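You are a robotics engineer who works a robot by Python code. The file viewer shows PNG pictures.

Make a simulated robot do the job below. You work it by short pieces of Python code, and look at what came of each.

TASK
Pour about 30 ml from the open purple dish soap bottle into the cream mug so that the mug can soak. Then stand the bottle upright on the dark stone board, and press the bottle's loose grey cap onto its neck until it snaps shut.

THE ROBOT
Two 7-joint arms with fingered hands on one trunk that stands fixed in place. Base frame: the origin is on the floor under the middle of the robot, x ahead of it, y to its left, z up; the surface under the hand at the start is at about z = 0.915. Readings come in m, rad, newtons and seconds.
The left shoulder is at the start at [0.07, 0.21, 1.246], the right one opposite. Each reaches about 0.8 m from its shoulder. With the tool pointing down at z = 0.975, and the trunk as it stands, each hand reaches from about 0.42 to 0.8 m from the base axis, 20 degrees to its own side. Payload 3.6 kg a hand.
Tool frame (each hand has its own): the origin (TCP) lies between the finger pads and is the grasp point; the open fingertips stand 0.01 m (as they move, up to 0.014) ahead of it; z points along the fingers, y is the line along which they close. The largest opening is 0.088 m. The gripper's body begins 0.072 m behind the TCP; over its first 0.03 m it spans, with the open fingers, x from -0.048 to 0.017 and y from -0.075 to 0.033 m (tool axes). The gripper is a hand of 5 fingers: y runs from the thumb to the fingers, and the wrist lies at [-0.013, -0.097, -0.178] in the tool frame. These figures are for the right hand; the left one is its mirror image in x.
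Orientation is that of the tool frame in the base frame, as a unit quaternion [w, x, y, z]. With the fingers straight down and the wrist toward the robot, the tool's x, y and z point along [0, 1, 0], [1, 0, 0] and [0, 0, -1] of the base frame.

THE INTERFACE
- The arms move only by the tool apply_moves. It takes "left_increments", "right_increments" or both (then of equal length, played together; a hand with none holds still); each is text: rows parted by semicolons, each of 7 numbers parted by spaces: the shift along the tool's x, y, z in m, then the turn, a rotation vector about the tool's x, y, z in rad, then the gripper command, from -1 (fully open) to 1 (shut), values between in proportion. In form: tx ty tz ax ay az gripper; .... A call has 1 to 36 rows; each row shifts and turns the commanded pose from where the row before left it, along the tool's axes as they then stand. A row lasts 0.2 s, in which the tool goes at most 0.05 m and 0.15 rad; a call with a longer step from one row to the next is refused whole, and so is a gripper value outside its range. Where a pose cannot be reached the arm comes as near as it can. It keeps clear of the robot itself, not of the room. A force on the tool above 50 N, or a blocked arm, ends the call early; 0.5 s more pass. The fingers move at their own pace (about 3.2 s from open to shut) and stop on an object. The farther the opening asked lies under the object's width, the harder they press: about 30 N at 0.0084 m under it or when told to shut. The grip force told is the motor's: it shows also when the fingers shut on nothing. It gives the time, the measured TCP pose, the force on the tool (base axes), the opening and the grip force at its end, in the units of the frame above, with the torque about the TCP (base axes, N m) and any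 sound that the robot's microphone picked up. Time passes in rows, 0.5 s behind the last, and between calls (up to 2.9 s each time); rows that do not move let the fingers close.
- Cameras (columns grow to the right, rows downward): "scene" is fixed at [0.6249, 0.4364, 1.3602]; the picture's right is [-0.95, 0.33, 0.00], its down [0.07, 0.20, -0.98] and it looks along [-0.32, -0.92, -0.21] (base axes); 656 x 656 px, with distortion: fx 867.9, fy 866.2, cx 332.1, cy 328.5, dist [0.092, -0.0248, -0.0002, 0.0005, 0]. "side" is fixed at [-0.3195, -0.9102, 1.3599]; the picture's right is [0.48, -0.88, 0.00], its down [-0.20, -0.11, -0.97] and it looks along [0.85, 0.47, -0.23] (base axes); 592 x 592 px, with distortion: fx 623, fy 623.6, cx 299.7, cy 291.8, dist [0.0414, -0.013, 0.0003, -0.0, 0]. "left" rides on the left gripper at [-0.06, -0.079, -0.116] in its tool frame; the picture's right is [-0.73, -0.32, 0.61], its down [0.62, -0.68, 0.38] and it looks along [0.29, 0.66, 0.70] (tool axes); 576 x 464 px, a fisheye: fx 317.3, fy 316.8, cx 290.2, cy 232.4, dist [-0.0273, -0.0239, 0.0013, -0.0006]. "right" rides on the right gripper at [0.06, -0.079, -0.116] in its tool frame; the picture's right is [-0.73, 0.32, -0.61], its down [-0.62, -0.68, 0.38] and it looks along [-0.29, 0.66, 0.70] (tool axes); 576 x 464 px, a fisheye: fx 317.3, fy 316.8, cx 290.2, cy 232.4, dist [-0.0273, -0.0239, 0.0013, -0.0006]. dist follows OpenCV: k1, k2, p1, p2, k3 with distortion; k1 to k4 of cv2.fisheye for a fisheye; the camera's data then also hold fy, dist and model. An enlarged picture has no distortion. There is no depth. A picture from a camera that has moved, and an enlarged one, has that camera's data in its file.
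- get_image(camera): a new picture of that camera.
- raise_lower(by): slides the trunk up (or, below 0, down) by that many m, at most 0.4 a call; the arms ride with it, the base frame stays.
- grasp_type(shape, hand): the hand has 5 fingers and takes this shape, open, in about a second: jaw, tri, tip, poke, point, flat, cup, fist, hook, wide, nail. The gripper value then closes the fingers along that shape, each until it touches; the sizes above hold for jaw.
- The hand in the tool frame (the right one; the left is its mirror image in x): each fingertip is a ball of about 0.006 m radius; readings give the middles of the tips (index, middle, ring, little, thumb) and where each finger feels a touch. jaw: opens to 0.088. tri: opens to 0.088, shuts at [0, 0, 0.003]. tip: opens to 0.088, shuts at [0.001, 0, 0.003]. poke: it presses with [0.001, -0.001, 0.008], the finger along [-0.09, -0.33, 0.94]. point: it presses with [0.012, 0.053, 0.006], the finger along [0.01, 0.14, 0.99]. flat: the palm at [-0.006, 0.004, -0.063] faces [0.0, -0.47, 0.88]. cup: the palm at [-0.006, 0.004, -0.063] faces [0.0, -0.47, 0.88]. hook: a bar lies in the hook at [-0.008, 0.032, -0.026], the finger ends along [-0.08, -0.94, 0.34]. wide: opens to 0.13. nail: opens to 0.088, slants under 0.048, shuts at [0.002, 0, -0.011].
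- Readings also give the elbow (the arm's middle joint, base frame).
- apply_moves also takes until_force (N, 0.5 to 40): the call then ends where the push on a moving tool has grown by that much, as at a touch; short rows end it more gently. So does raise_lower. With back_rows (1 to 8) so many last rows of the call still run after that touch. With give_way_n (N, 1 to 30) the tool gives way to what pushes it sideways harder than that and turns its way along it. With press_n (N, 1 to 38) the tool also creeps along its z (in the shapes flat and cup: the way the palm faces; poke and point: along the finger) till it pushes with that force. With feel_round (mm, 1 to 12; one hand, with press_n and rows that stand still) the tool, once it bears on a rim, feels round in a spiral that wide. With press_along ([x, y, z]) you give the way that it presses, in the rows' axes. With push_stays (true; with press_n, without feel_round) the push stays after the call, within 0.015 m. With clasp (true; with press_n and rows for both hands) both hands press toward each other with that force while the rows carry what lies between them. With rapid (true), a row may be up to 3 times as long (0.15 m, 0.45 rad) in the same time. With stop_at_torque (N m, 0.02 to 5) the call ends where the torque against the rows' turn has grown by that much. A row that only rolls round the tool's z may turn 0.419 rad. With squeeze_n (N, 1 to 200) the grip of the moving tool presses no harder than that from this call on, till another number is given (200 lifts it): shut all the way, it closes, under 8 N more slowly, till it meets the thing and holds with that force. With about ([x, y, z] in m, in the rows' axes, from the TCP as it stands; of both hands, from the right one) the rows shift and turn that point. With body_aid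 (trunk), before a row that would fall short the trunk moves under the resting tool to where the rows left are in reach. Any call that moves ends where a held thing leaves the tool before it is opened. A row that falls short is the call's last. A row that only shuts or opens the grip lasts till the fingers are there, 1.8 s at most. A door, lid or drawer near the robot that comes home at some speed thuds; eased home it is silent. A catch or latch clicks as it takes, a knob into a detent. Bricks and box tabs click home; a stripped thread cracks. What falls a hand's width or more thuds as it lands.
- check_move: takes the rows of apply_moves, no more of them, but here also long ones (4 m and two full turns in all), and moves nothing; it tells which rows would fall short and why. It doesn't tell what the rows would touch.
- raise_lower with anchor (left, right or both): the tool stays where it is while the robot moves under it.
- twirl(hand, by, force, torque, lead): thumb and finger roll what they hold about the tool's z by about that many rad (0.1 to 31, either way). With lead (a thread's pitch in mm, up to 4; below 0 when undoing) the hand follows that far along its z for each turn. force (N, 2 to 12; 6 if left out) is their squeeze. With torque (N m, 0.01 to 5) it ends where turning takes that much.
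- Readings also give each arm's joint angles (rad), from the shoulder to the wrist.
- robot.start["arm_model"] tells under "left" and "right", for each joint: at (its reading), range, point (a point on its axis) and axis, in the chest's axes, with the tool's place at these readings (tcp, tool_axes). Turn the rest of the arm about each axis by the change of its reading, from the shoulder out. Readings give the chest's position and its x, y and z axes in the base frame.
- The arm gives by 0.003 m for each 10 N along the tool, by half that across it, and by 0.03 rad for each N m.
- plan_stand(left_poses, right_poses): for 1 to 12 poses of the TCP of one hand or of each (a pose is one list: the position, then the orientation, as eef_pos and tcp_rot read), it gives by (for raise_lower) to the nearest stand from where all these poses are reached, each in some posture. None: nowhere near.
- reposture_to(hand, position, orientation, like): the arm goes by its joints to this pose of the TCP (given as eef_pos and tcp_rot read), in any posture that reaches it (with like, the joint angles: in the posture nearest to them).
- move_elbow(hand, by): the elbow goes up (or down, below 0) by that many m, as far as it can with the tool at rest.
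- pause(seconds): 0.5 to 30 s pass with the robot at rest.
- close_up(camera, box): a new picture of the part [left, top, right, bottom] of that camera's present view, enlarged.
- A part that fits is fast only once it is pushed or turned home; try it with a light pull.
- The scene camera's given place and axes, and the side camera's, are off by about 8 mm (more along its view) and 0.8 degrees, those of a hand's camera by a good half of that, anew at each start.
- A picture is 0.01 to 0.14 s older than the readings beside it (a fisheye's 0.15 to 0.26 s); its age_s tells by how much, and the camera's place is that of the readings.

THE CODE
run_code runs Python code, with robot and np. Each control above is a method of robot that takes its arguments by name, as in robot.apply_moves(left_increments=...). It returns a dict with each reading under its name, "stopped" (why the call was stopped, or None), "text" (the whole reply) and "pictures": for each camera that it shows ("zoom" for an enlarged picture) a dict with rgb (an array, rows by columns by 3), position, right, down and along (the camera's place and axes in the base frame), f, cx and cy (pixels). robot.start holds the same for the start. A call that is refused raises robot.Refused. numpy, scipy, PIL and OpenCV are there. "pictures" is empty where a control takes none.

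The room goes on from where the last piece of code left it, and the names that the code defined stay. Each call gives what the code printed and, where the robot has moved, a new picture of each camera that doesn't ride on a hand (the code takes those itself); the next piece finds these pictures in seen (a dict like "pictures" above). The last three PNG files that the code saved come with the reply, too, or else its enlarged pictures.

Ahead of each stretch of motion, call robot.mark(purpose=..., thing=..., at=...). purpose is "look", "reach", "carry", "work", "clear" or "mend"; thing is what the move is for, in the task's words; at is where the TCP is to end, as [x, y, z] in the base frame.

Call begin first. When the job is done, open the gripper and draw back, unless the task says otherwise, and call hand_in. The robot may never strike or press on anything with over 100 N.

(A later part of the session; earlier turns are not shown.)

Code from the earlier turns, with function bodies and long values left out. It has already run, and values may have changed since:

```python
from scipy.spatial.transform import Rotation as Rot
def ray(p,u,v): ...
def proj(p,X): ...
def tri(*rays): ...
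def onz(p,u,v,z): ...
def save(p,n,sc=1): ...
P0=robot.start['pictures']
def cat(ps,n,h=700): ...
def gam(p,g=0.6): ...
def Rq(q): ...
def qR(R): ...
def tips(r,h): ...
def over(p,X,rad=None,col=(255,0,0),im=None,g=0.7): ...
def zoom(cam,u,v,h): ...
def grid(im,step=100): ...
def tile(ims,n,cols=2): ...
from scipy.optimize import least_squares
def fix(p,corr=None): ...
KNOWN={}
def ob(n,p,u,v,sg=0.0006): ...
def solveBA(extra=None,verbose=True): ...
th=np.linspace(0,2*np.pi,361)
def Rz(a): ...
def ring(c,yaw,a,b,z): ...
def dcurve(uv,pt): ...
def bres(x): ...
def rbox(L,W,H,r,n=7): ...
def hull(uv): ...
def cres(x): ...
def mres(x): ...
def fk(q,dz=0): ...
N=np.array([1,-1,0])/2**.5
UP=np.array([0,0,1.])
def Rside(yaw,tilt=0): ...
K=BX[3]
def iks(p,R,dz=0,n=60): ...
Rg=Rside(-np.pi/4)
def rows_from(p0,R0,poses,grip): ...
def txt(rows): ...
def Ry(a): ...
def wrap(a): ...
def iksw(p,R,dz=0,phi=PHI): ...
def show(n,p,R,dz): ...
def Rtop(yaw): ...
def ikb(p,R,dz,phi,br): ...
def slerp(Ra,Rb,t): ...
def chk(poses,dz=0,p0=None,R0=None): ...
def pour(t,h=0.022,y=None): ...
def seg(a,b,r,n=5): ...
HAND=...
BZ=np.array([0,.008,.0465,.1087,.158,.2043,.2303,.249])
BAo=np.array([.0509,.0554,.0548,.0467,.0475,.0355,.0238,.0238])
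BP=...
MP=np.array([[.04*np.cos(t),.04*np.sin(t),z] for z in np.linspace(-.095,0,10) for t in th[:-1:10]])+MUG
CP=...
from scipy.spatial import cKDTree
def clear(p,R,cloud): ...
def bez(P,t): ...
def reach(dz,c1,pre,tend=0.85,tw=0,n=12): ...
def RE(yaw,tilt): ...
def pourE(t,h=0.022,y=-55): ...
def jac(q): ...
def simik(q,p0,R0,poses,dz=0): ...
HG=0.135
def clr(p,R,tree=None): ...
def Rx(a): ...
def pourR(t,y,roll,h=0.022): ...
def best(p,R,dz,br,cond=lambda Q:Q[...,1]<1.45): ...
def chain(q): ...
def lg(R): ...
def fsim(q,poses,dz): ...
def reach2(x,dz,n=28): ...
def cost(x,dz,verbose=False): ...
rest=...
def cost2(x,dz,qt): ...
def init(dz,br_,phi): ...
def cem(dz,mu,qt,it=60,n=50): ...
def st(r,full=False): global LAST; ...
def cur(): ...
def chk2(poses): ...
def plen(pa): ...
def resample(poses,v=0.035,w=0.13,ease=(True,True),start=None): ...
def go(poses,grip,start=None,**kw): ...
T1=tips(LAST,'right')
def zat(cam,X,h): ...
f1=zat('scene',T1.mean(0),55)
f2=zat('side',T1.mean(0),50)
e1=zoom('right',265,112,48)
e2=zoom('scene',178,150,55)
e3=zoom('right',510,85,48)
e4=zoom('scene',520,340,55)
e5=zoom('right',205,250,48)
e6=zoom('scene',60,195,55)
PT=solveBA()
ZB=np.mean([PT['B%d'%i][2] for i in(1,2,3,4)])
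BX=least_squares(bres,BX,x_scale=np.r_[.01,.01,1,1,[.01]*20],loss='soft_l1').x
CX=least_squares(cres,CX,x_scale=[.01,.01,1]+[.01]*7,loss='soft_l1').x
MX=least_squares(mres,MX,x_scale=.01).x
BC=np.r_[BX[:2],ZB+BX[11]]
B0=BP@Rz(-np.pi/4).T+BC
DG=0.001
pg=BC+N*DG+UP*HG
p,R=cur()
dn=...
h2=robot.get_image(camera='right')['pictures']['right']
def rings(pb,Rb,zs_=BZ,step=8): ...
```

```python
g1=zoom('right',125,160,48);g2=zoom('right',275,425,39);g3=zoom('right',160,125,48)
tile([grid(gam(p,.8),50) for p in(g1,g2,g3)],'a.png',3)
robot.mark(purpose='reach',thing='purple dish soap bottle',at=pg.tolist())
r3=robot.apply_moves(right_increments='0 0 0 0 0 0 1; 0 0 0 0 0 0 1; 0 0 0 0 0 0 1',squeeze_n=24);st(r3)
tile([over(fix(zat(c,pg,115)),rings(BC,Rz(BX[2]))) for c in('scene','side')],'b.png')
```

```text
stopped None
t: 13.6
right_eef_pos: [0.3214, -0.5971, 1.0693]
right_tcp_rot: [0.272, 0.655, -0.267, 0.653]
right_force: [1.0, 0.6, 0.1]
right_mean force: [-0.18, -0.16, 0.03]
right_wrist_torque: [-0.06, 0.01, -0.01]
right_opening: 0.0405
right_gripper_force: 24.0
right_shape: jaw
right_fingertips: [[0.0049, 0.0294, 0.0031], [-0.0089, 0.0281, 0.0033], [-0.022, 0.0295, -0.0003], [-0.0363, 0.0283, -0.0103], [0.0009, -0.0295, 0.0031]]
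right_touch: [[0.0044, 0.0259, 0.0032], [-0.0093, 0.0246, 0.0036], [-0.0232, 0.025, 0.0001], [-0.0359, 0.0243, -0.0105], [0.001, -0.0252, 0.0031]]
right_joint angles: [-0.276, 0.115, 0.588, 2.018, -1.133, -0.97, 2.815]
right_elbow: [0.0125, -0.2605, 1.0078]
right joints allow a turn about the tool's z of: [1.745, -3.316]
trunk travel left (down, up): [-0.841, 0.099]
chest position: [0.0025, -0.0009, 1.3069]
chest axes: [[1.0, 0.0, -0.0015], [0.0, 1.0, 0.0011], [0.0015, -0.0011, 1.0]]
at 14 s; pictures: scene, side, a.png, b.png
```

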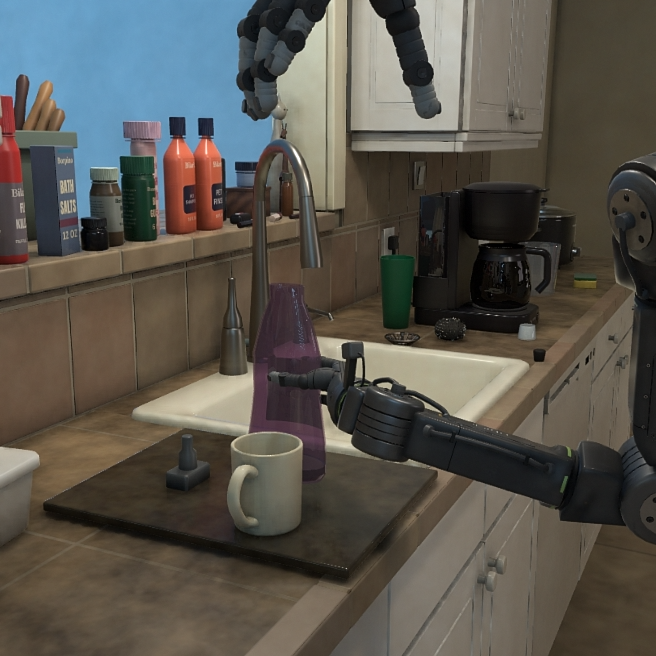

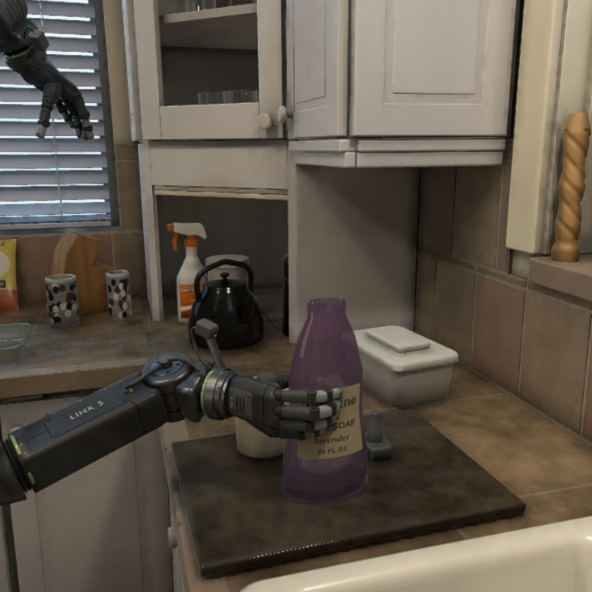

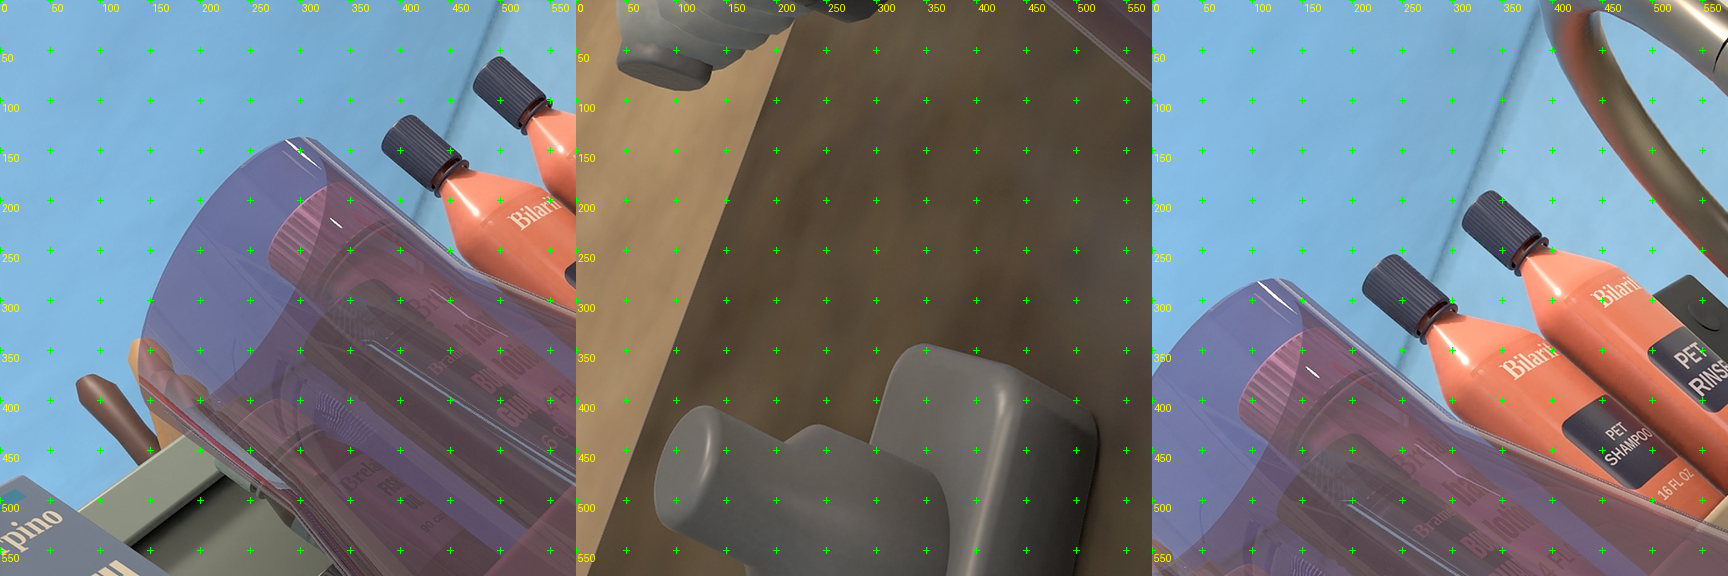

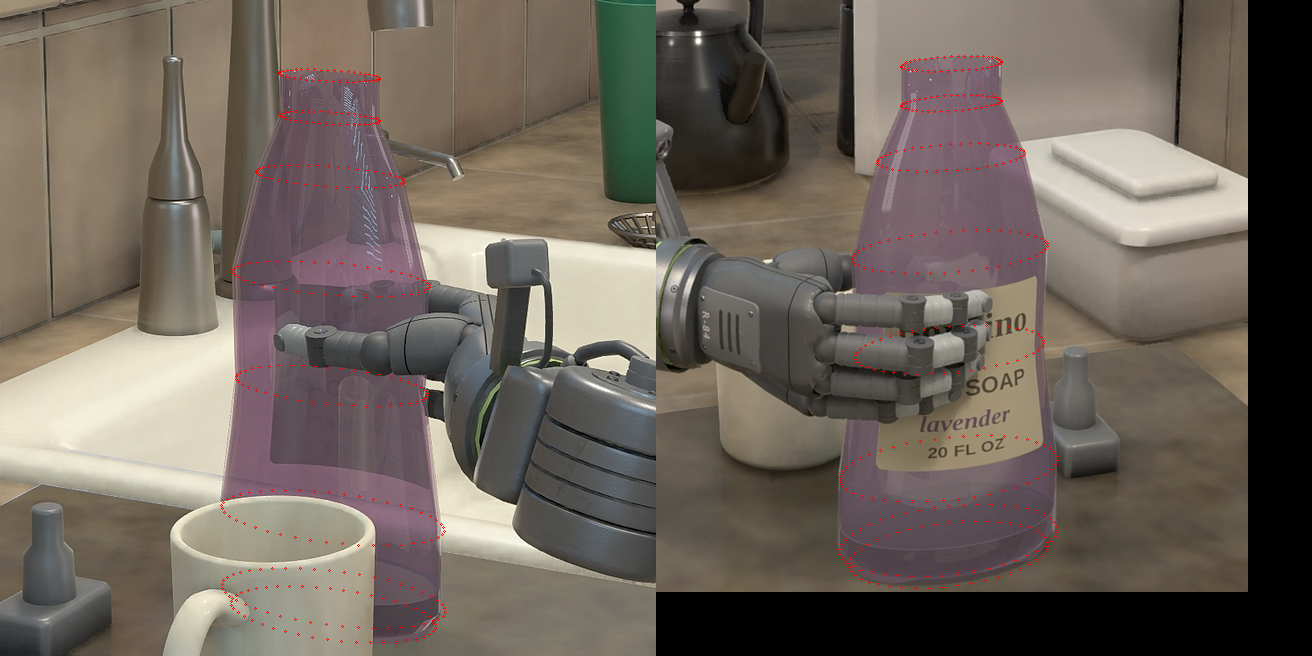

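```python
ob('btop',g1,233,270,0.002);ob('captop',g2,110,467,0.001);ob('o1',g3,255,293);ob('o2',g3,349,229)
PT=solveBA()
ZB=np.mean([PT['B%d'%i][2] for i in(1,2,3,4)])
BX=least_squares(bres,BX,x_scale=np.r_[.01,.01,1,1,[.01]*20],loss='soft_l1').x;print(ZB,BX,np.degrees(BX[2]))
CX=least_squares(cres,CX,x_scale=[.01,.01,1]+[.01]*7,loss='soft_l1').x;print(CX)
MX=least_squares(mres,MX,x_scale=.01).x;print(MX)
BC=np.r_[BX[:2],ZB+BX[11]];MUG=MX[:3].copy();CAP=np.r_[CX[:2],CX[7]]
from scipy.ndimage import map_coordinates,gaussian_filter
def purp(p):
    a=p['rgb'].astype(float)+4;return gaussian_filter(np.log(a[...,2])*.65+np.log(a[...,0])*.35-np.log(a[...,1]),0.7)
def silh(p,pb,Rb,zs_):
    c=Rb.T@(p['position']-pb);c=c/[1,K,1];a=np.interp(zs_,BZ,BAo);da=(np.interp(zs_+1e-4,BZ,BAo)-a)/1e-4
    rho=np.hypot(c[0],c[1]);v=(a+da*(c[2]-zs_))/rho;ok=np.abs(v)<.97;X=[];Nn=[]
    for sg in(1,-1):
        t=np.arctan2(c[1],c[0])+sg*np.arccos(v[ok])
        X.append(np.c_[a[ok]*np.cos(t),a[ok]*K*np.sin(t),zs_[ok]]);Nn.append(np.c_[np.cos(t),np.sin(t)/K,-da[ok]])
    for z,aa_,sg in[(0,BAo[0],-1),(BZ[-1],BAo[-1],1)]:
        t=th[:-1:9];dd=(BAo[1]-BAo[0])/BZ[1] if z==0 else 0
        side=(np.cos(t)*c[0]+np.sin(t)*c[1]-aa_-dd*(c[2]-z));face=sg*(c[2]-z);k=side*face<0;t=t[k]
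        X.append(np.c_[aa_*np.cos(t),aa_*K*np.sin(t),0*t+z]);Nn.append(np.c_[np.cos(t),np.sin(t)/K,0*t-dd]*abs(face)+np.outer(np.abs(side[k]),[0,0,sg]))
    X=np.vstack(X);Nn=np.vstack(Nn);return X,Nn/np.linalg.norm(Nn,axis=1)[:,None]
def fitb(pics,pb,Rb,rs=(14,8,4,4)):
    pics=[fix(p) for p in pics];F=[purp(p) for p in pics];pb0,Rb0=pb.copy(),Rb.copy();cen=np.array([0,0,.125])
    for rr in rs:
        dat=[]
        for p,f in zip(pics,F):
            X,Nn=silh(p,pb,Rb,np.linspace(.01,.246,70));uv=proj(p,X@Rb.T+pb);n=proj(p,(X+Nn*1e-3)@Rb.T+pb)-uv;n/=np.linalg.norm(n,axis=1)[:,None]
            o=np.arange(-rr-3,rr+3.01,.5);S_=uv[:,None]+o[None,:,None]*n[:,None];pr=map_coordinates(f,[S_[...,1],S_[...,0]],order=1,cval=np.nan)
            k=np.r_[np.ones(6),0,-np.ones(6)]*np.r_[1:8,6:0:-1]/21;gr=np.array([np.correlate(x,k,'valid') for x in pr]);ok=np.isfinite(gr).all(1);gr=np.nan_to_num(gr)
            i=gr.argmax(1);ok&=(gr.max(1)>0.07)&(i>0)&(i<gr.shape[1]-1);dat.append((p,X[ok],n[ok],(uv+o[6:-6][i][:,None]*n)[ok]))
        def pose(x):
            R=Rot.from_rotvec(x[3:]).as_matrix()@Rb;return pb+Rb@cen-R@cen+x[:3],R
        def rs_(x):
            a,R=pose(x);return np.concatenate([((proj(p,X@R.T+a)-m)*n).sum(1) for p,X,n,m in dat if len(X)]+[(a+R@cen-pb0-Rb0@cen)/.003,lg(R@Rb0.T)/.03])
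        so=least_squares(rs_,np.zeros(6),loss='cauchy',f_scale=1.0,x_scale=.01);pb,Rb=pose(so.x)
    print('fit n',[len(d[1]) for d in dat],'med px',np.median(np.abs(so.fun)).round(2))
    return pb,Rb
pcs=[zat(c,pg,115) for c in('scene','side')]
pb,Rb=fitb(pcs,BC,Rz(BX[2]));print(pb-BC,np.degrees(lg(Rb@Rz(BX[2]).T)))
p,R=cur();IH=(R.T@(pb-p),R.T@Rb);print(IH)
h3=robot.get_image(camera='right')['pictures']['right'];h3['cam']='right'
save(over(fix(h3),rings(pb,Rb)),'a.png',2)
tile([over(fix(q),rings(pb,Rb)) for q in pcs],'b.png')
```

```text
cost 28.377814644081305
scene [-0.0015 -0.0038  0.0048 -0.0095  0.0072 -0.0022]
side [ 0.      0.0011 -0.0035  0.0031  0.0034  0.0062]
left [-0.0066 -0.0034 -0.0014  0.0098 -0.0067 -0.0038]
right [ 0.0047 -0.0047 -0.0108 -0.0015  0.0063  0.003 ]
B1 [ 0.6219 -0.6081  0.9312] [0.0009 0.0009 0.0009]
B2 [ 0.3374 -0.3327  0.9309] [0.0006 0.0005 0.0009]
B3 [ 0.1314 -0.5451  0.931 ] [0.0007 0.0009 0.0009]
B4 [ 0.4155 -0.8214  0.9311] [0.0009 0.001  0.0009]
C1 [ 0.6495 -0.0626  0.9138] [0.0017 0.0012 0.0018]
C2 [ 0.6489 -0.003   0.915 ] [0.0018 0.0014 0.0019]
G1 [ 0.5918 -0.5166  0.9152] [0.0008 0.0009 0.0011]
G2 [ 0.809  -0.2989  0.9153] [0.0016 0.0009 0.0012]
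K1 [ 0.7801 -0.1875  1.0402] [0.002  0.0009 0.0014]
K2 [ 0.8779 -0.2279  0.9168] [0.0022 0.001  0.0016]
N1 [ 0.3413 -0.3174  0.9153] [0.0006 0.0006 0.0009]
N2 [ 0.1997 -0.4584  0.9154] [0.0007 0.0009 0.0009]
N3 [ 0.483  -0.1761  0.9154] [0.0009 0.0007 0.001 ]
btop [ 0.3213 -0.5965  1.1816] [0.0003 0.0006 0.0005]
captop [ 0.4491 -0.6105  0.9934] [0.0005 0.0006 0.0007]
mtop [ 0.3855 -0.462   1.0263] [0.0007 0.0008 0.0007]
o1 [ 0.3339 -1.2807  1.3787] [0.0011 0.0026 0.001 ]
o2 [ 0.2689 -1.3338  1.3785] [0.0011 0.0038 0.0011]
o3 [ 0.4057 -1.2374  1.3709] [0.0011 0.0045 0.0009]
s1 [ 0.5648 -0.9897  1.3394] [0.001  0.0019 0.0006]
s2 [ 0.5433 -1.0262  1.3344] [0.001  0.0022 0.0006]
s3 [ 0.5694 -0.9816  1.2329] [0.001  0.0019 0.0007]
s4 [ 0.5397 -1.035   1.2208] [0.001  0.0023 0.0007]
w1 [-0.4283 -1.2299  0.932 ] [0.0054 0.0062 0.0032]
w2 [-0.349  -1.0537  0.9277] [0.0038 0.004  0.0027]
  res Ri1 side [-0.6522  1.7049]
  res o2 right [ 0.8499 -1.8631]
[-0.3573 -0.2182 -0.1292  0.2079  0.4792 -0.2056 -0.0735  0.0589 -0.2291 -0.1479]
0.9310267453419483 [ 0.3218 -0.5961 -0.7892  0.55    0.2515  0.2323  0.2062  0.1599  0.1102  0.0478  0.0094  0.0009  0.0208  0.0039  0.0241  0.0239  0.0356  0.0477  0.0469
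  0.0549  0.0556  0.0503  0.0542  0.0499] -45.216500594886284
[ 0.4492 -0.6103  0.793   0.0528  0.0326  0.0203  0.0027  0.9317  0.0121  0.0619]
[ 0.3861 -0.4618  1.0265  0.0355]
fit n [141, 156] med px 0.52
[0.0025 0.0024 0.0011] [ 0.46   -0.4817 -1.018 ]
(array([-0.1363, -0.0055, -0.0004]), array([[-0.0002,  0.0192,  0.9998],
       [ 0.0252, -0.9995,  0.0192],
       [ 0.9997,  0.0252, -0.0003]]))
at 14 s; pictures: a.png, b.png
```

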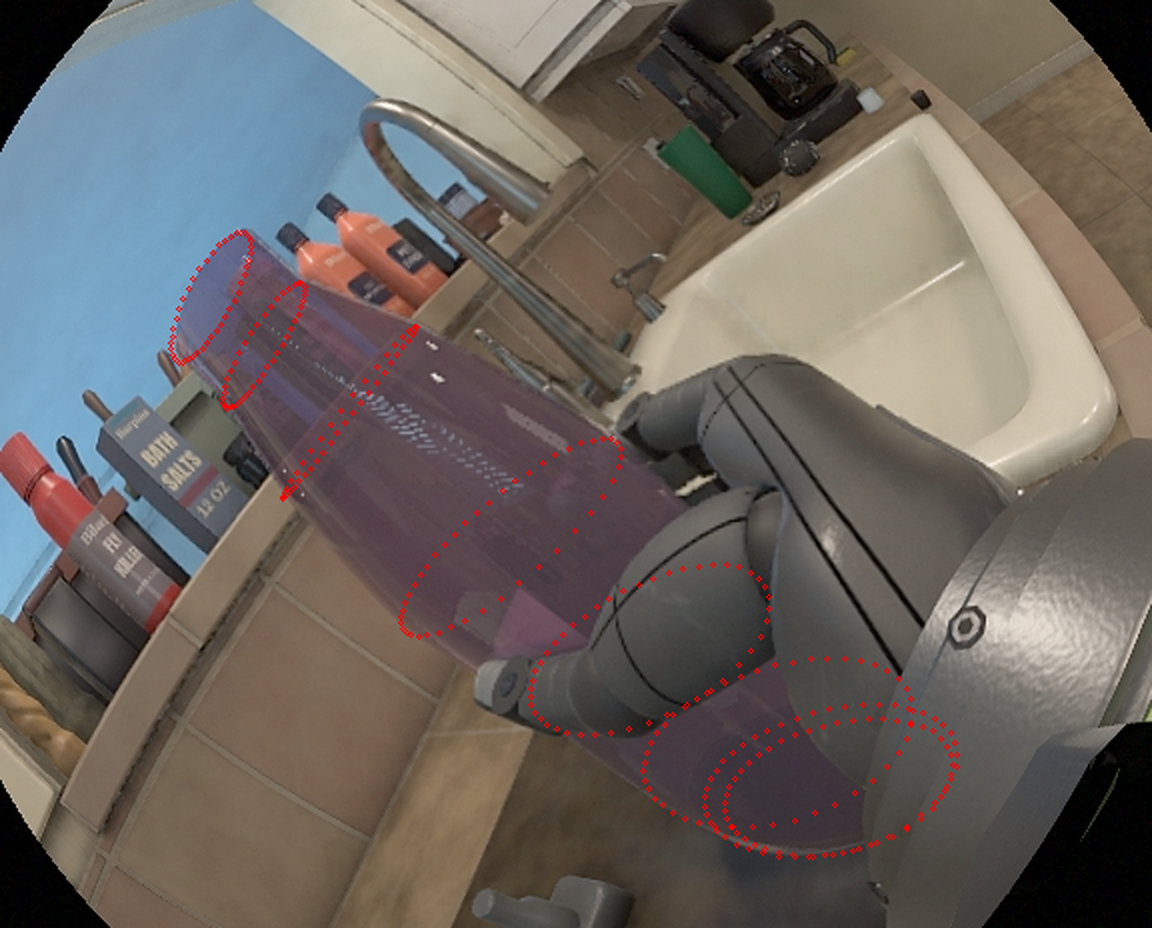

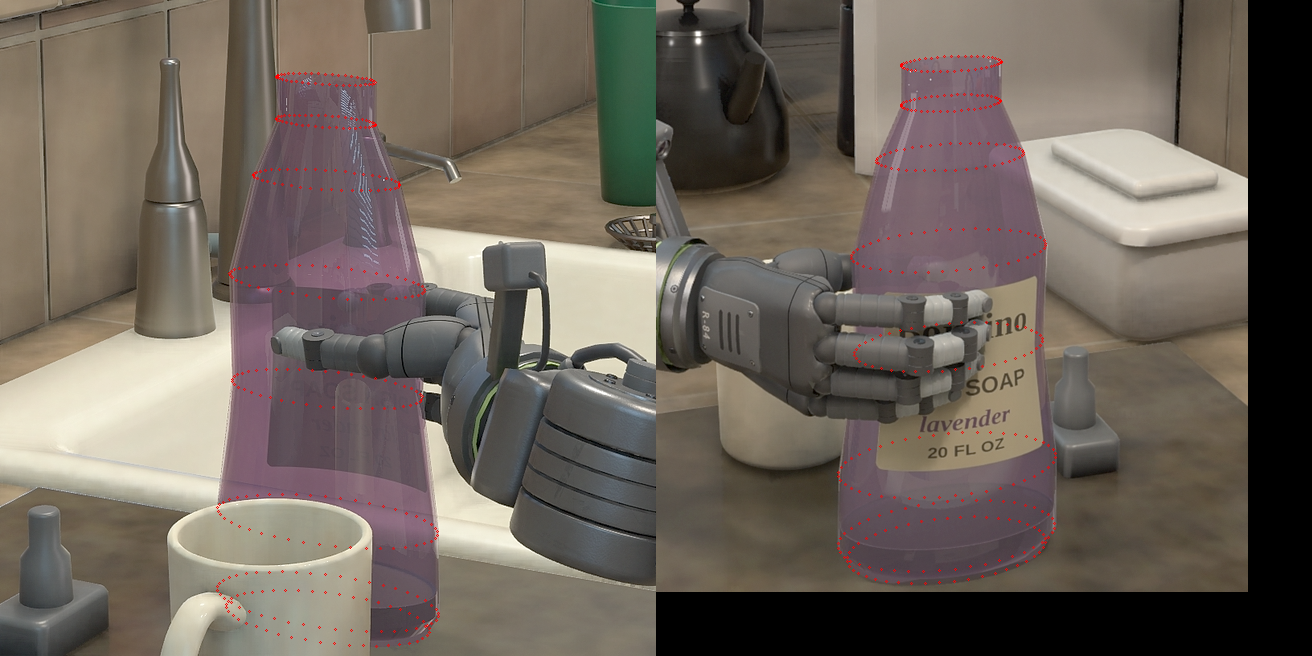

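```python
K=0.55
BZ=np.array([0,.0094,.0478,.1102,.1599,.2062,.2323,.2515]);BAo=np.array([.0497,.0556,.0549,.0469,.0477,.0356,.024,.024])
PZ=BZ.copy();PZ[0]=0.0037;PA=BAo-0.0013;PA[0]=0.0502
BC=np.r_[BX[:2],ZB]
BP=np.array([[np.interp(z,BZ,BAo)*np.cos(t),np.interp(z,BZ,BAo)*K*np.sin(t),z] for z in np.linspace(0,BZ[-1],40) for t in th[:-1:10]])
zz=np.linspace(PZ[0],PZ[-1],2000);az=np.interp(zz,PZ,PA)
def vol(Rb,h):
    n=Rb[2];m=max(np.hypot(n[0],n[1]*K),1e-6);c=np.clip((h-n[2]*zz)/(m*az),-1,1)
    return 1e6*np.sum(az**2*K*(np.pi-np.arccos(c)+c*np.sqrt(1-c*c)))*(zz[1]-zz[0])
def lipb(Rb):
    n=Rb[2];m=np.hypot(n[0],n[1]*K);return np.array([-n[0]/m*PA[-1],-n[1]*K/m*K*PA[-1],PZ[-1]])
from scipy.optimize import brentq
def level(Rb,V): return brentq(lambda h:vol(Rb,h)-V,-.3,.3)
def surf(pb,Rb,h,n_=160):
    n=Rb[2];m=np.hypot(n[0],n[1]*K);z=np.linspace(PZ[0],PZ[-1],n_);a=np.interp(z,PZ,PA);c=(h-n[2]*z)/(m*a);k=np.abs(c)<1;t0=np.arctan2(n[1]*K,n[0])
    return np.vstack([np.c_[a[k]*np.cos(t0+sg*np.arccos(c[k])),a[k]*K*np.sin(t0+sg*np.arccos(c[k])),z[k]] for sg in(1,-1)])@Rb.T+pb
V0=vol(np.eye(3),0.0208);print('V0',V0)
pb,Rb=fitb(pcs,BC,Rz(BX[2]));p,R=cur();IH=(R.T@(pb-p),R.T@Rb);print(IH)
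MP=np.array([[.04*np.cos(t),.04*np.sin(t),z] for z in np.linspace(-.095,0,10) for t in th[:-1:10]])+MUG
CPW=CP@Rz(CX[2]).T+CAP
YD=80;ROLL=6
def pourB(t,h,off=0.0):
    Rb=Rz(np.radians(YD))@Ry(np.radians(t))[0]@Rz(np.radians(-ROLL));d=Rz(np.radians(YD))[:,0]
    pb=MUG+UP*h+d*off-Rb@lipb(Rb);R=Rb@IH[1].T;return pb-R@IH[0],R
def bott(p,R): return p+R@IH[0],R@IH[1]
for t in range(88,100): 
    Rb_=bott(*pourB(t,.02))[1];print(t,round(vol(Rb_,Rb_[2]@lipb(Rb_))),end='; ')
p,R=cur();pe,Re=pourB(72,0.075,-0.01)
sm=lambda t:np.clip(t,0,1)
carry=[(bez([p,p+UP*.07,pe+UP*.02-[.01,.01,0],pe],t),slerp(R,Re,sm((t-.1)/.9)**1.3)) for t in np.linspace(0,1,41)[1:]]+[pourB(72+12*t,.075-.037*t,-.01+.006*t) for t in np.linspace(0,1,6)[1:]]
carry=resample(carry,v=0.012,w=0.10);tr=cKDTree(np.vstack([MP,CPW]))
print(len(carry))
for a,b in carry[::2]+carry[-1:]:
    q,Rq_=bott(a,b);W=BP@Rq_.T+q
    print(a.round(3),'tilt %.0f'%np.degrees(np.arccos(Rq_[2,2])),'low %.3f obst %.3f hand %.3f handlow %.3f'%(W[:,2].min()-ZB,tr.query(W)[0].min(),clr(a,b,tr),((HAND[:,:3]@b.T+a)[:,2]-HAND[:,3]).min()-ZB))
print(chk2(carry+[pourB(98,.02)]))
```

```text
V0 84.7492901473192
fit n [137, 149] med px 0.54
(array([-0.1386, -0.0072, -0.0001]), array([[ 0.0011,  0.0284,  0.9996],
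       [ 0.0275, -0.9992,  0.0284],
       [ 0.9996,  0.0275, -0.0019]]))
88 224; 89 197; 90 171; 91 146; 92 122; 93 100; 94 78; 95 59; 96 41; 97 27; 98 16; 99 10; 29
[ 0.321 -0.597  1.074] tilt 1 low 0.004 obst 0.051 hand 0.039 handlow 0.086
[ 0.324 -0.597  1.095] tilt 1 low 0.024 obst 0.055 hand 0.053 handlow 0.106
[ 0.328 -0.596  1.106] tilt 8 low 0.032 obst 0.065 hand 0.075 handlow 0.119
[ 0.332 -0.596  1.111] tilt 15 low 0.036 obst 0.073 hand 0.082 handlow 0.129
[ 0.336 -0.595  1.112] tilt 23 low 0.038 obst 0.080 hand 0.080 handlow 0.140
[ 0.341 -0.594  1.112] tilt 30 low 0.040 obst 0.086 hand 0.079 handlow 0.150
[ 0.345 -0.593  1.111] tilt 36 low 0.043 obst 0.090 hand 0.078 handlow 0.150
[ 0.349 -0.592  1.108] tilt 43 low 0.045 obst 0.090 hand 0.079 handlow 0.147
[ 0.353 -0.591  1.105] tilt 49 low 0.049 obst 0.083 hand 0.080 handlow 0.145
[ 0.357 -0.59   1.101] tilt 55 low 0.052 obst 0.075 hand 0.084 handlow 0.143
[ 0.36  -0.589  1.098] tilt 61 low 0.056 obst 0.066 hand 0.088 handlow 0.142
[ 0.363 -0.587  1.094] tilt 66 low 0.060 obst 0.058 hand 0.093 handlow 0.142
[ 0.365 -0.585  1.09 ] tilt 70 low 0.064 obst 0.050 hand 0.094 handlow 0.143
[ 0.366 -0.583  1.082] tilt 77 low 0.070 obst 0.036 hand 0.085 handlow 0.138
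[ 0.367 -0.579  1.075] tilt 84 low 0.076 obst 0.022 hand 0.079 handlow 0.131
[ 0.367 -0.579  1.075] tilt 84 low 0.076 obst 0.022 hand 0.079 handlow 0.131
every row is in reach
at 14 s; pictures: scene, side
```

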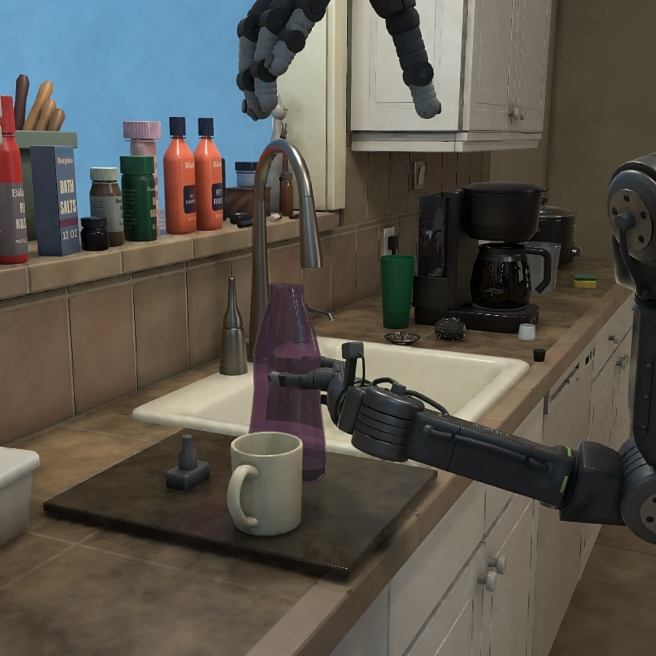

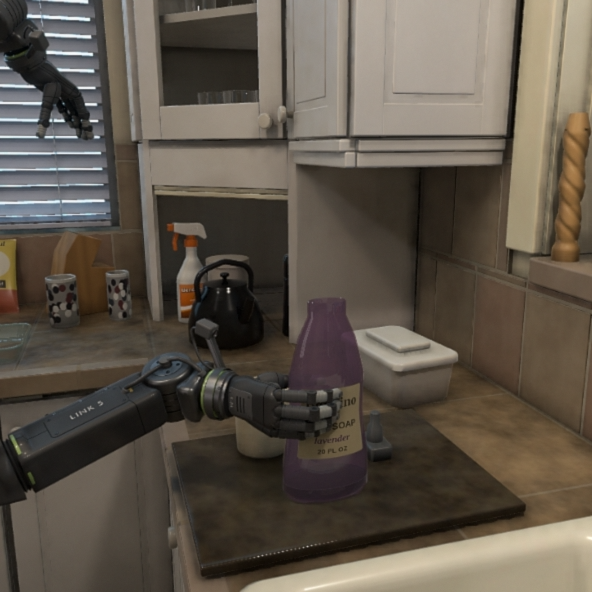

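```python
p,R=cur()
carry=[(bez([p,p+UP*.07,pe+UP*.02-[.01,.01,0],pe],t),slerp(R,Re,sm((t-.1)/.9)**1.3)) for t in np.linspace(0,1,41)[1:]]+[pourB(72+8*t,.075-.021*t,-.01+.005*t) for t in np.linspace(0,1,6)[1:]]
carry=resample(carry,v=0.012,w=0.09);print(len(carry))
robot.mark(purpose='carry',thing='purple dish soap bottle',at=carry[-1][0].tolist())
r4=go(carry,1)
def look(show=True):
    global IH,pb,Rb,pcs,hh
    p,R=cur();pb,Rb=bott(p,R);c=pb+Rb@[0,0,.13]
    pcs=[zat('scene',c,75),zat('side',c,95)]
    a,b=fitb(pcs,pb,Rb);print('shift',a-pb,np.degrees(lg(b@Rb.T)));pb,Rb=a,b
    IH=(R.T@(pb-p),R.T@Rb)
    print('tilt %.2f'%np.degrees(np.arccos(Rb[2,2])),'lip-mug',pb+Rb@lipb(Rb)-MUG,'holds %.1f'%vol(Rb,Rb[2]@lipb(Rb)))
    hh=robot.get_image(camera='right')['pictures']['right'];hh['cam']='right'
IH0=IH
look()
Sf=surf(pb,Rb,level(Rb,V0))
tile([over(fix(q),Sf,col=(0,255,0),im=over(fix(q),rings(pb,Rb))) for q in pcs]+[gam(q) for q in pcs],'b.png');save(gam(hh,.8),'a.png',2)
```

```text
31
stopped None
t: 20.3
right_eef_pos: [0.3682, -0.5809, 1.0838]
right_tcp_rot: [-0.024, 0.757, 0.647, 0.093]
right_force: [1.0, -0.2, -1.8]
right_wrist_torque: [0.1, -0.03, 0.0]
right_opening: 0.0389
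right_gripper_force: 24.0
right_shape: jaw
right_fingertips: [[0.0044, 0.028, 0.0033], [-0.0109, 0.0284, 0.0036], [-0.022, 0.0295, -0.0003], [-0.0369, 0.0279, -0.0104], [-0.0012, -0.0292, 0.0027]]
right_touch: [[0.005, 0.0259, 0.0037], [-0.0096, 0.0256, 0.0032], [-0.0226, 0.0245, -0.0009], [-0.0356, 0.0249, -0.0087], [-0.0005, -0.0261, 0.002]]
right_joint angles: [-0.81, 1.044, 1.033, 1.719, 1.506, -1.061, -0.143]
right_elbow: [-0.0178, -0.4867, 1.203]
right joints allow a turn about the tool's z of: [1.222, -1.047]
trunk travel left (down, up): [-0.841, 0.099]
chest position: [0.0013, -0.0032, 1.3049]
chest axes: [[1.0, 0.0, -0.0016], [0.0, 1.0, 0.002], [0.0016, -0.002, 1.0]]
err [ 0.0013 -0.0006  0.0008] [ 0.0957 -0.1966 -0.204 ]
fit n [26, 120] med px 0.51
shift [-0.0022  0.0024 -0.0036] [ 2.323  -1.459  -0.9778]
tilt 77.32 lip-mug [ 0.002  -0.0052  0.0627] holds 527.0
at 20 s; pictures: scene, side, b.png, a.png
```

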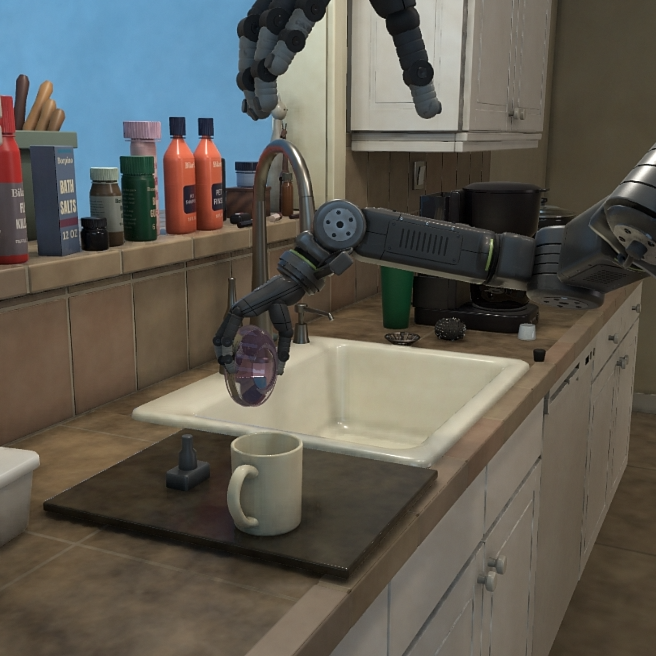

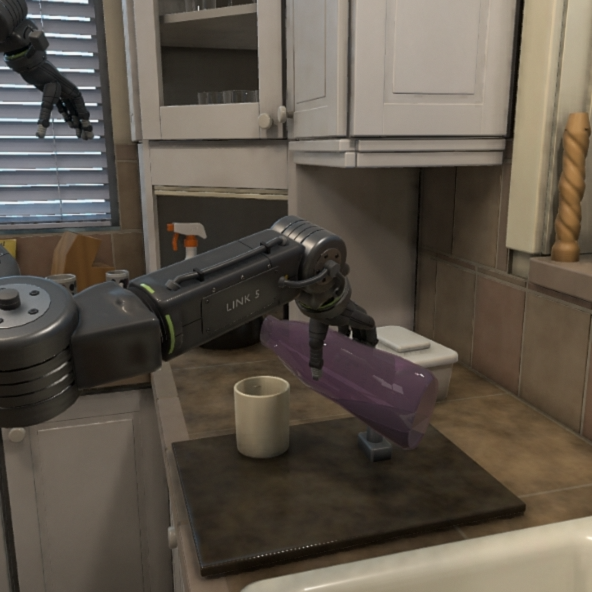

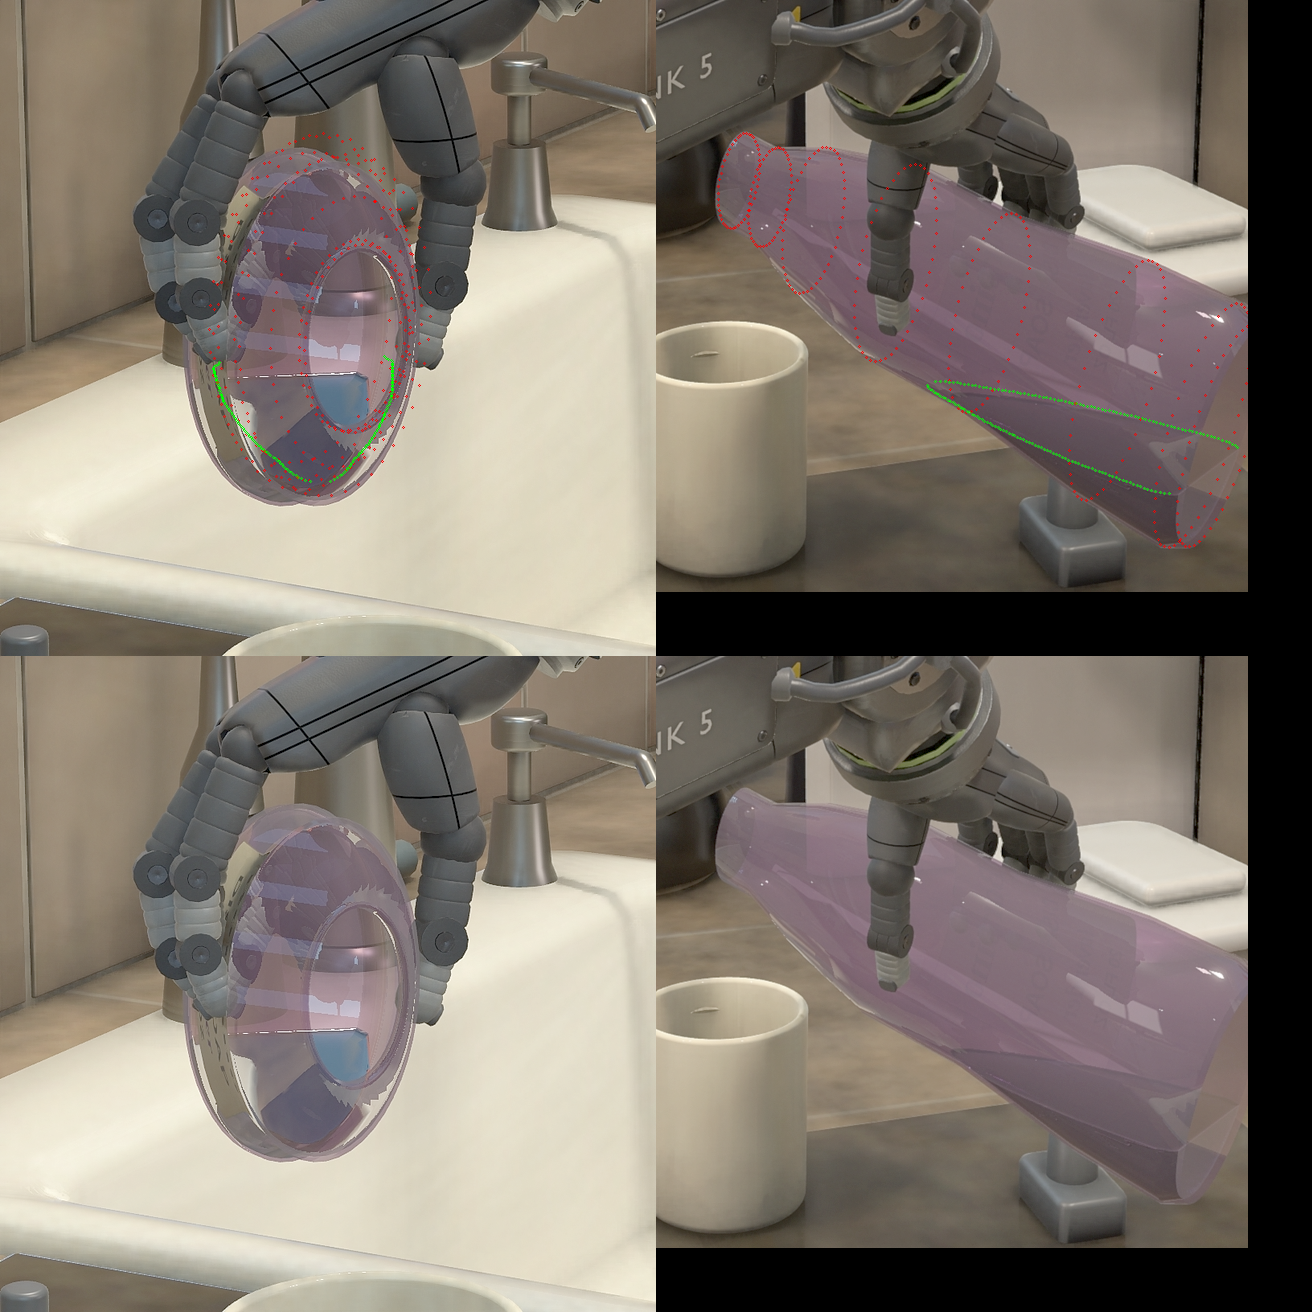

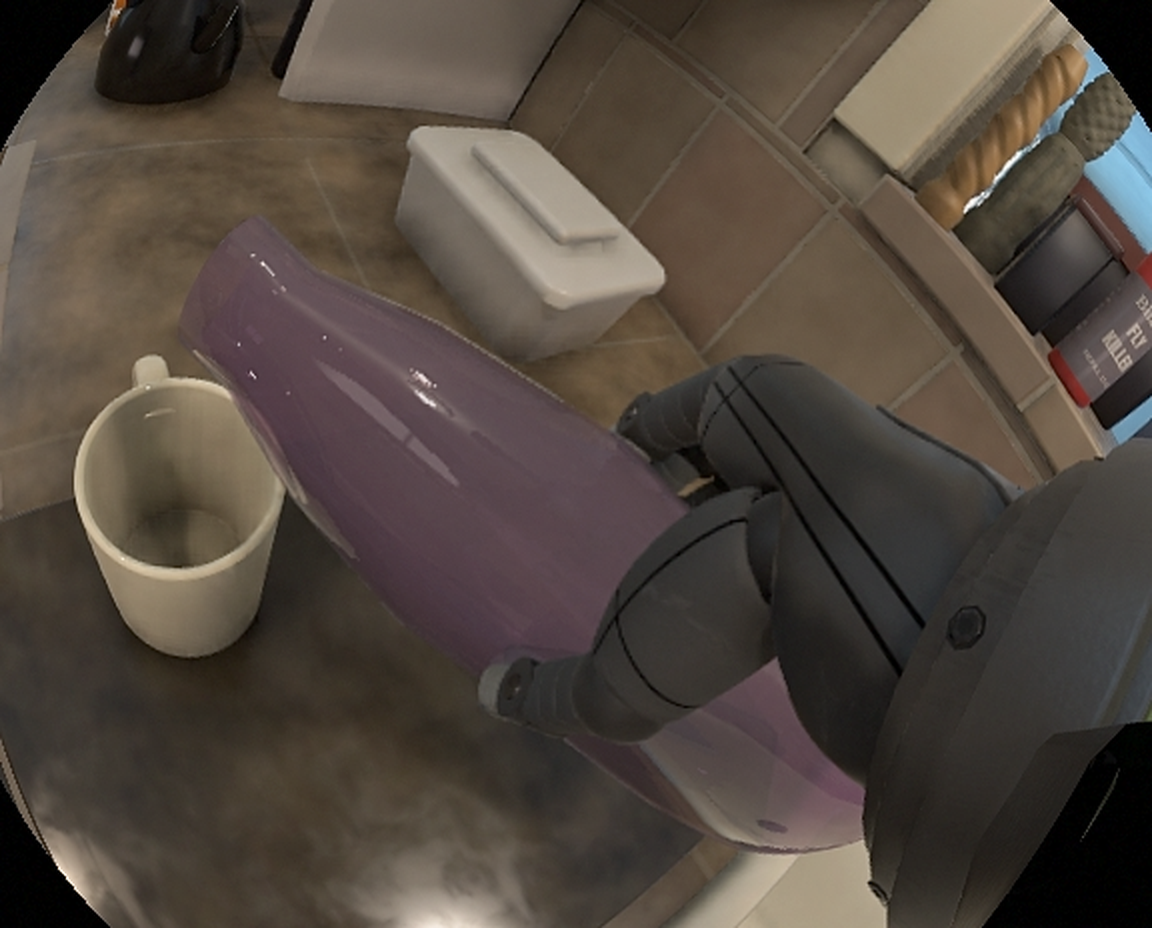

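```python
silh0=silh
def silh(p,pb,Rb,zs_):
    X,Nn=silh0(p,pb,Rb,zs_);c=Rb.T@(p['position']-pb)/[1,K,1];X=[X];Nn=[Nn];t=th[:-1:5];sl=np.diff(BAo)/np.diff(BZ)
    for i in range(1,7):
        f=[np.cos(t)*c[0]+np.sin(t)*c[1]-BAo[i]-d*(c[2]-BZ[i]) for d in sl[i-1:i+1]];k=(f[0]*f[1]<0)&(sl[i-1]>sl[i]);w=np.abs(f[0][k])/np.abs(f[0][k]-f[1][k])
        X.append(np.c_[BAo[i]*np.cos(t[k]),BAo[i]*K*np.sin(t[k]),0*t[k]+BZ[i]]);Nn.append(np.c_[np.cos(t[k]),np.sin(t[k])/K,-(sl[i-1]*(1-w)+sl[i]*w)])
    X=np.vstack(X);Nn=np.vstack(Nn);Nn/=np.linalg.norm(Nn,axis=1)[:,None]
    Y=X+Nn*.0006;d=Y-Rb.T@(p['position']-pb);d/=np.linalg.norm(d,axis=1)[:,None];S_=Y[:,None]+np.linspace(-.26,.26,160)[None,:,None]*d[:,None]
    ins=((S_[...,2]>0)&(S_[...,2]<BZ[-1])&(np.hypot(S_[...,0],S_[...,1]/K)<np.interp(S_[...,2],BZ,BAo))).any(1)
    return X[~ins],Nn[~ins]
def look(rs=(25,14,8,4,4)):
    global IH,pb,Rb,pcs,hh,mz
    p,R=cur();pb,Rb=bott(p,R);c=pb+Rb@[0,0,.12]
    rr=robot.get_image(camera='right');hh=rr['pictures']['right'];hh['cam']='right'
    pcs=[zat('scene',c-UP*.02,85),zat('side',c,105)]
    a,b=fitb(pcs+[hh],pb,Rb,rs);print('shift',a-pb,np.degrees(lg(b@Rb.T)));pb,Rb=a,b
    IH=(R.T@(pb-p),R.T@Rb)
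    print('tilt %.2f'%np.degrees(np.arccos(Rb[2,2])),'lip-mug',pb+Rb@lipb(Rb)-MUG,'holds %.1f'%vol(Rb,Rb[2]@lipb(Rb)),'in hand',np.degrees(lg(IH[1]@IH0[1].T)))
    mz=zoom('right',*proj(fix(hh),MUG+UP*.005)[0],62)
look()
def mring(z,r=0.0355): return np.c_[r*np.cos(th),r*np.sin(th),0*th][::6]+[MUG[0],MUG[1],z]
Sf=surf(pb,Rb,level(Rb,V0))
tile([over(fix(q),Sf,col=(0,255,0),im=over(fix(q),rings(pb,Rb))) for q in pcs+[hh]]+[over(fix(mz),np.vstack([mring(MUG[2]),mring(ZB+.007)]))],'b.png');save(grid(gam(mz,.7),50),'a.png',2)
```

```text
fit n [85, 129, 65] med px 0.51
shift [ 0.0091  0.0009 -0.0044] [1.2106 0.6293 2.1601]
tilt 76.24 lip-mug [ 0.0023 -0.0033  0.063 ] holds 556.3 in hand [-0.0374  3.718  -0.8641]
at 20 s; pictures: b.png, a.png
```

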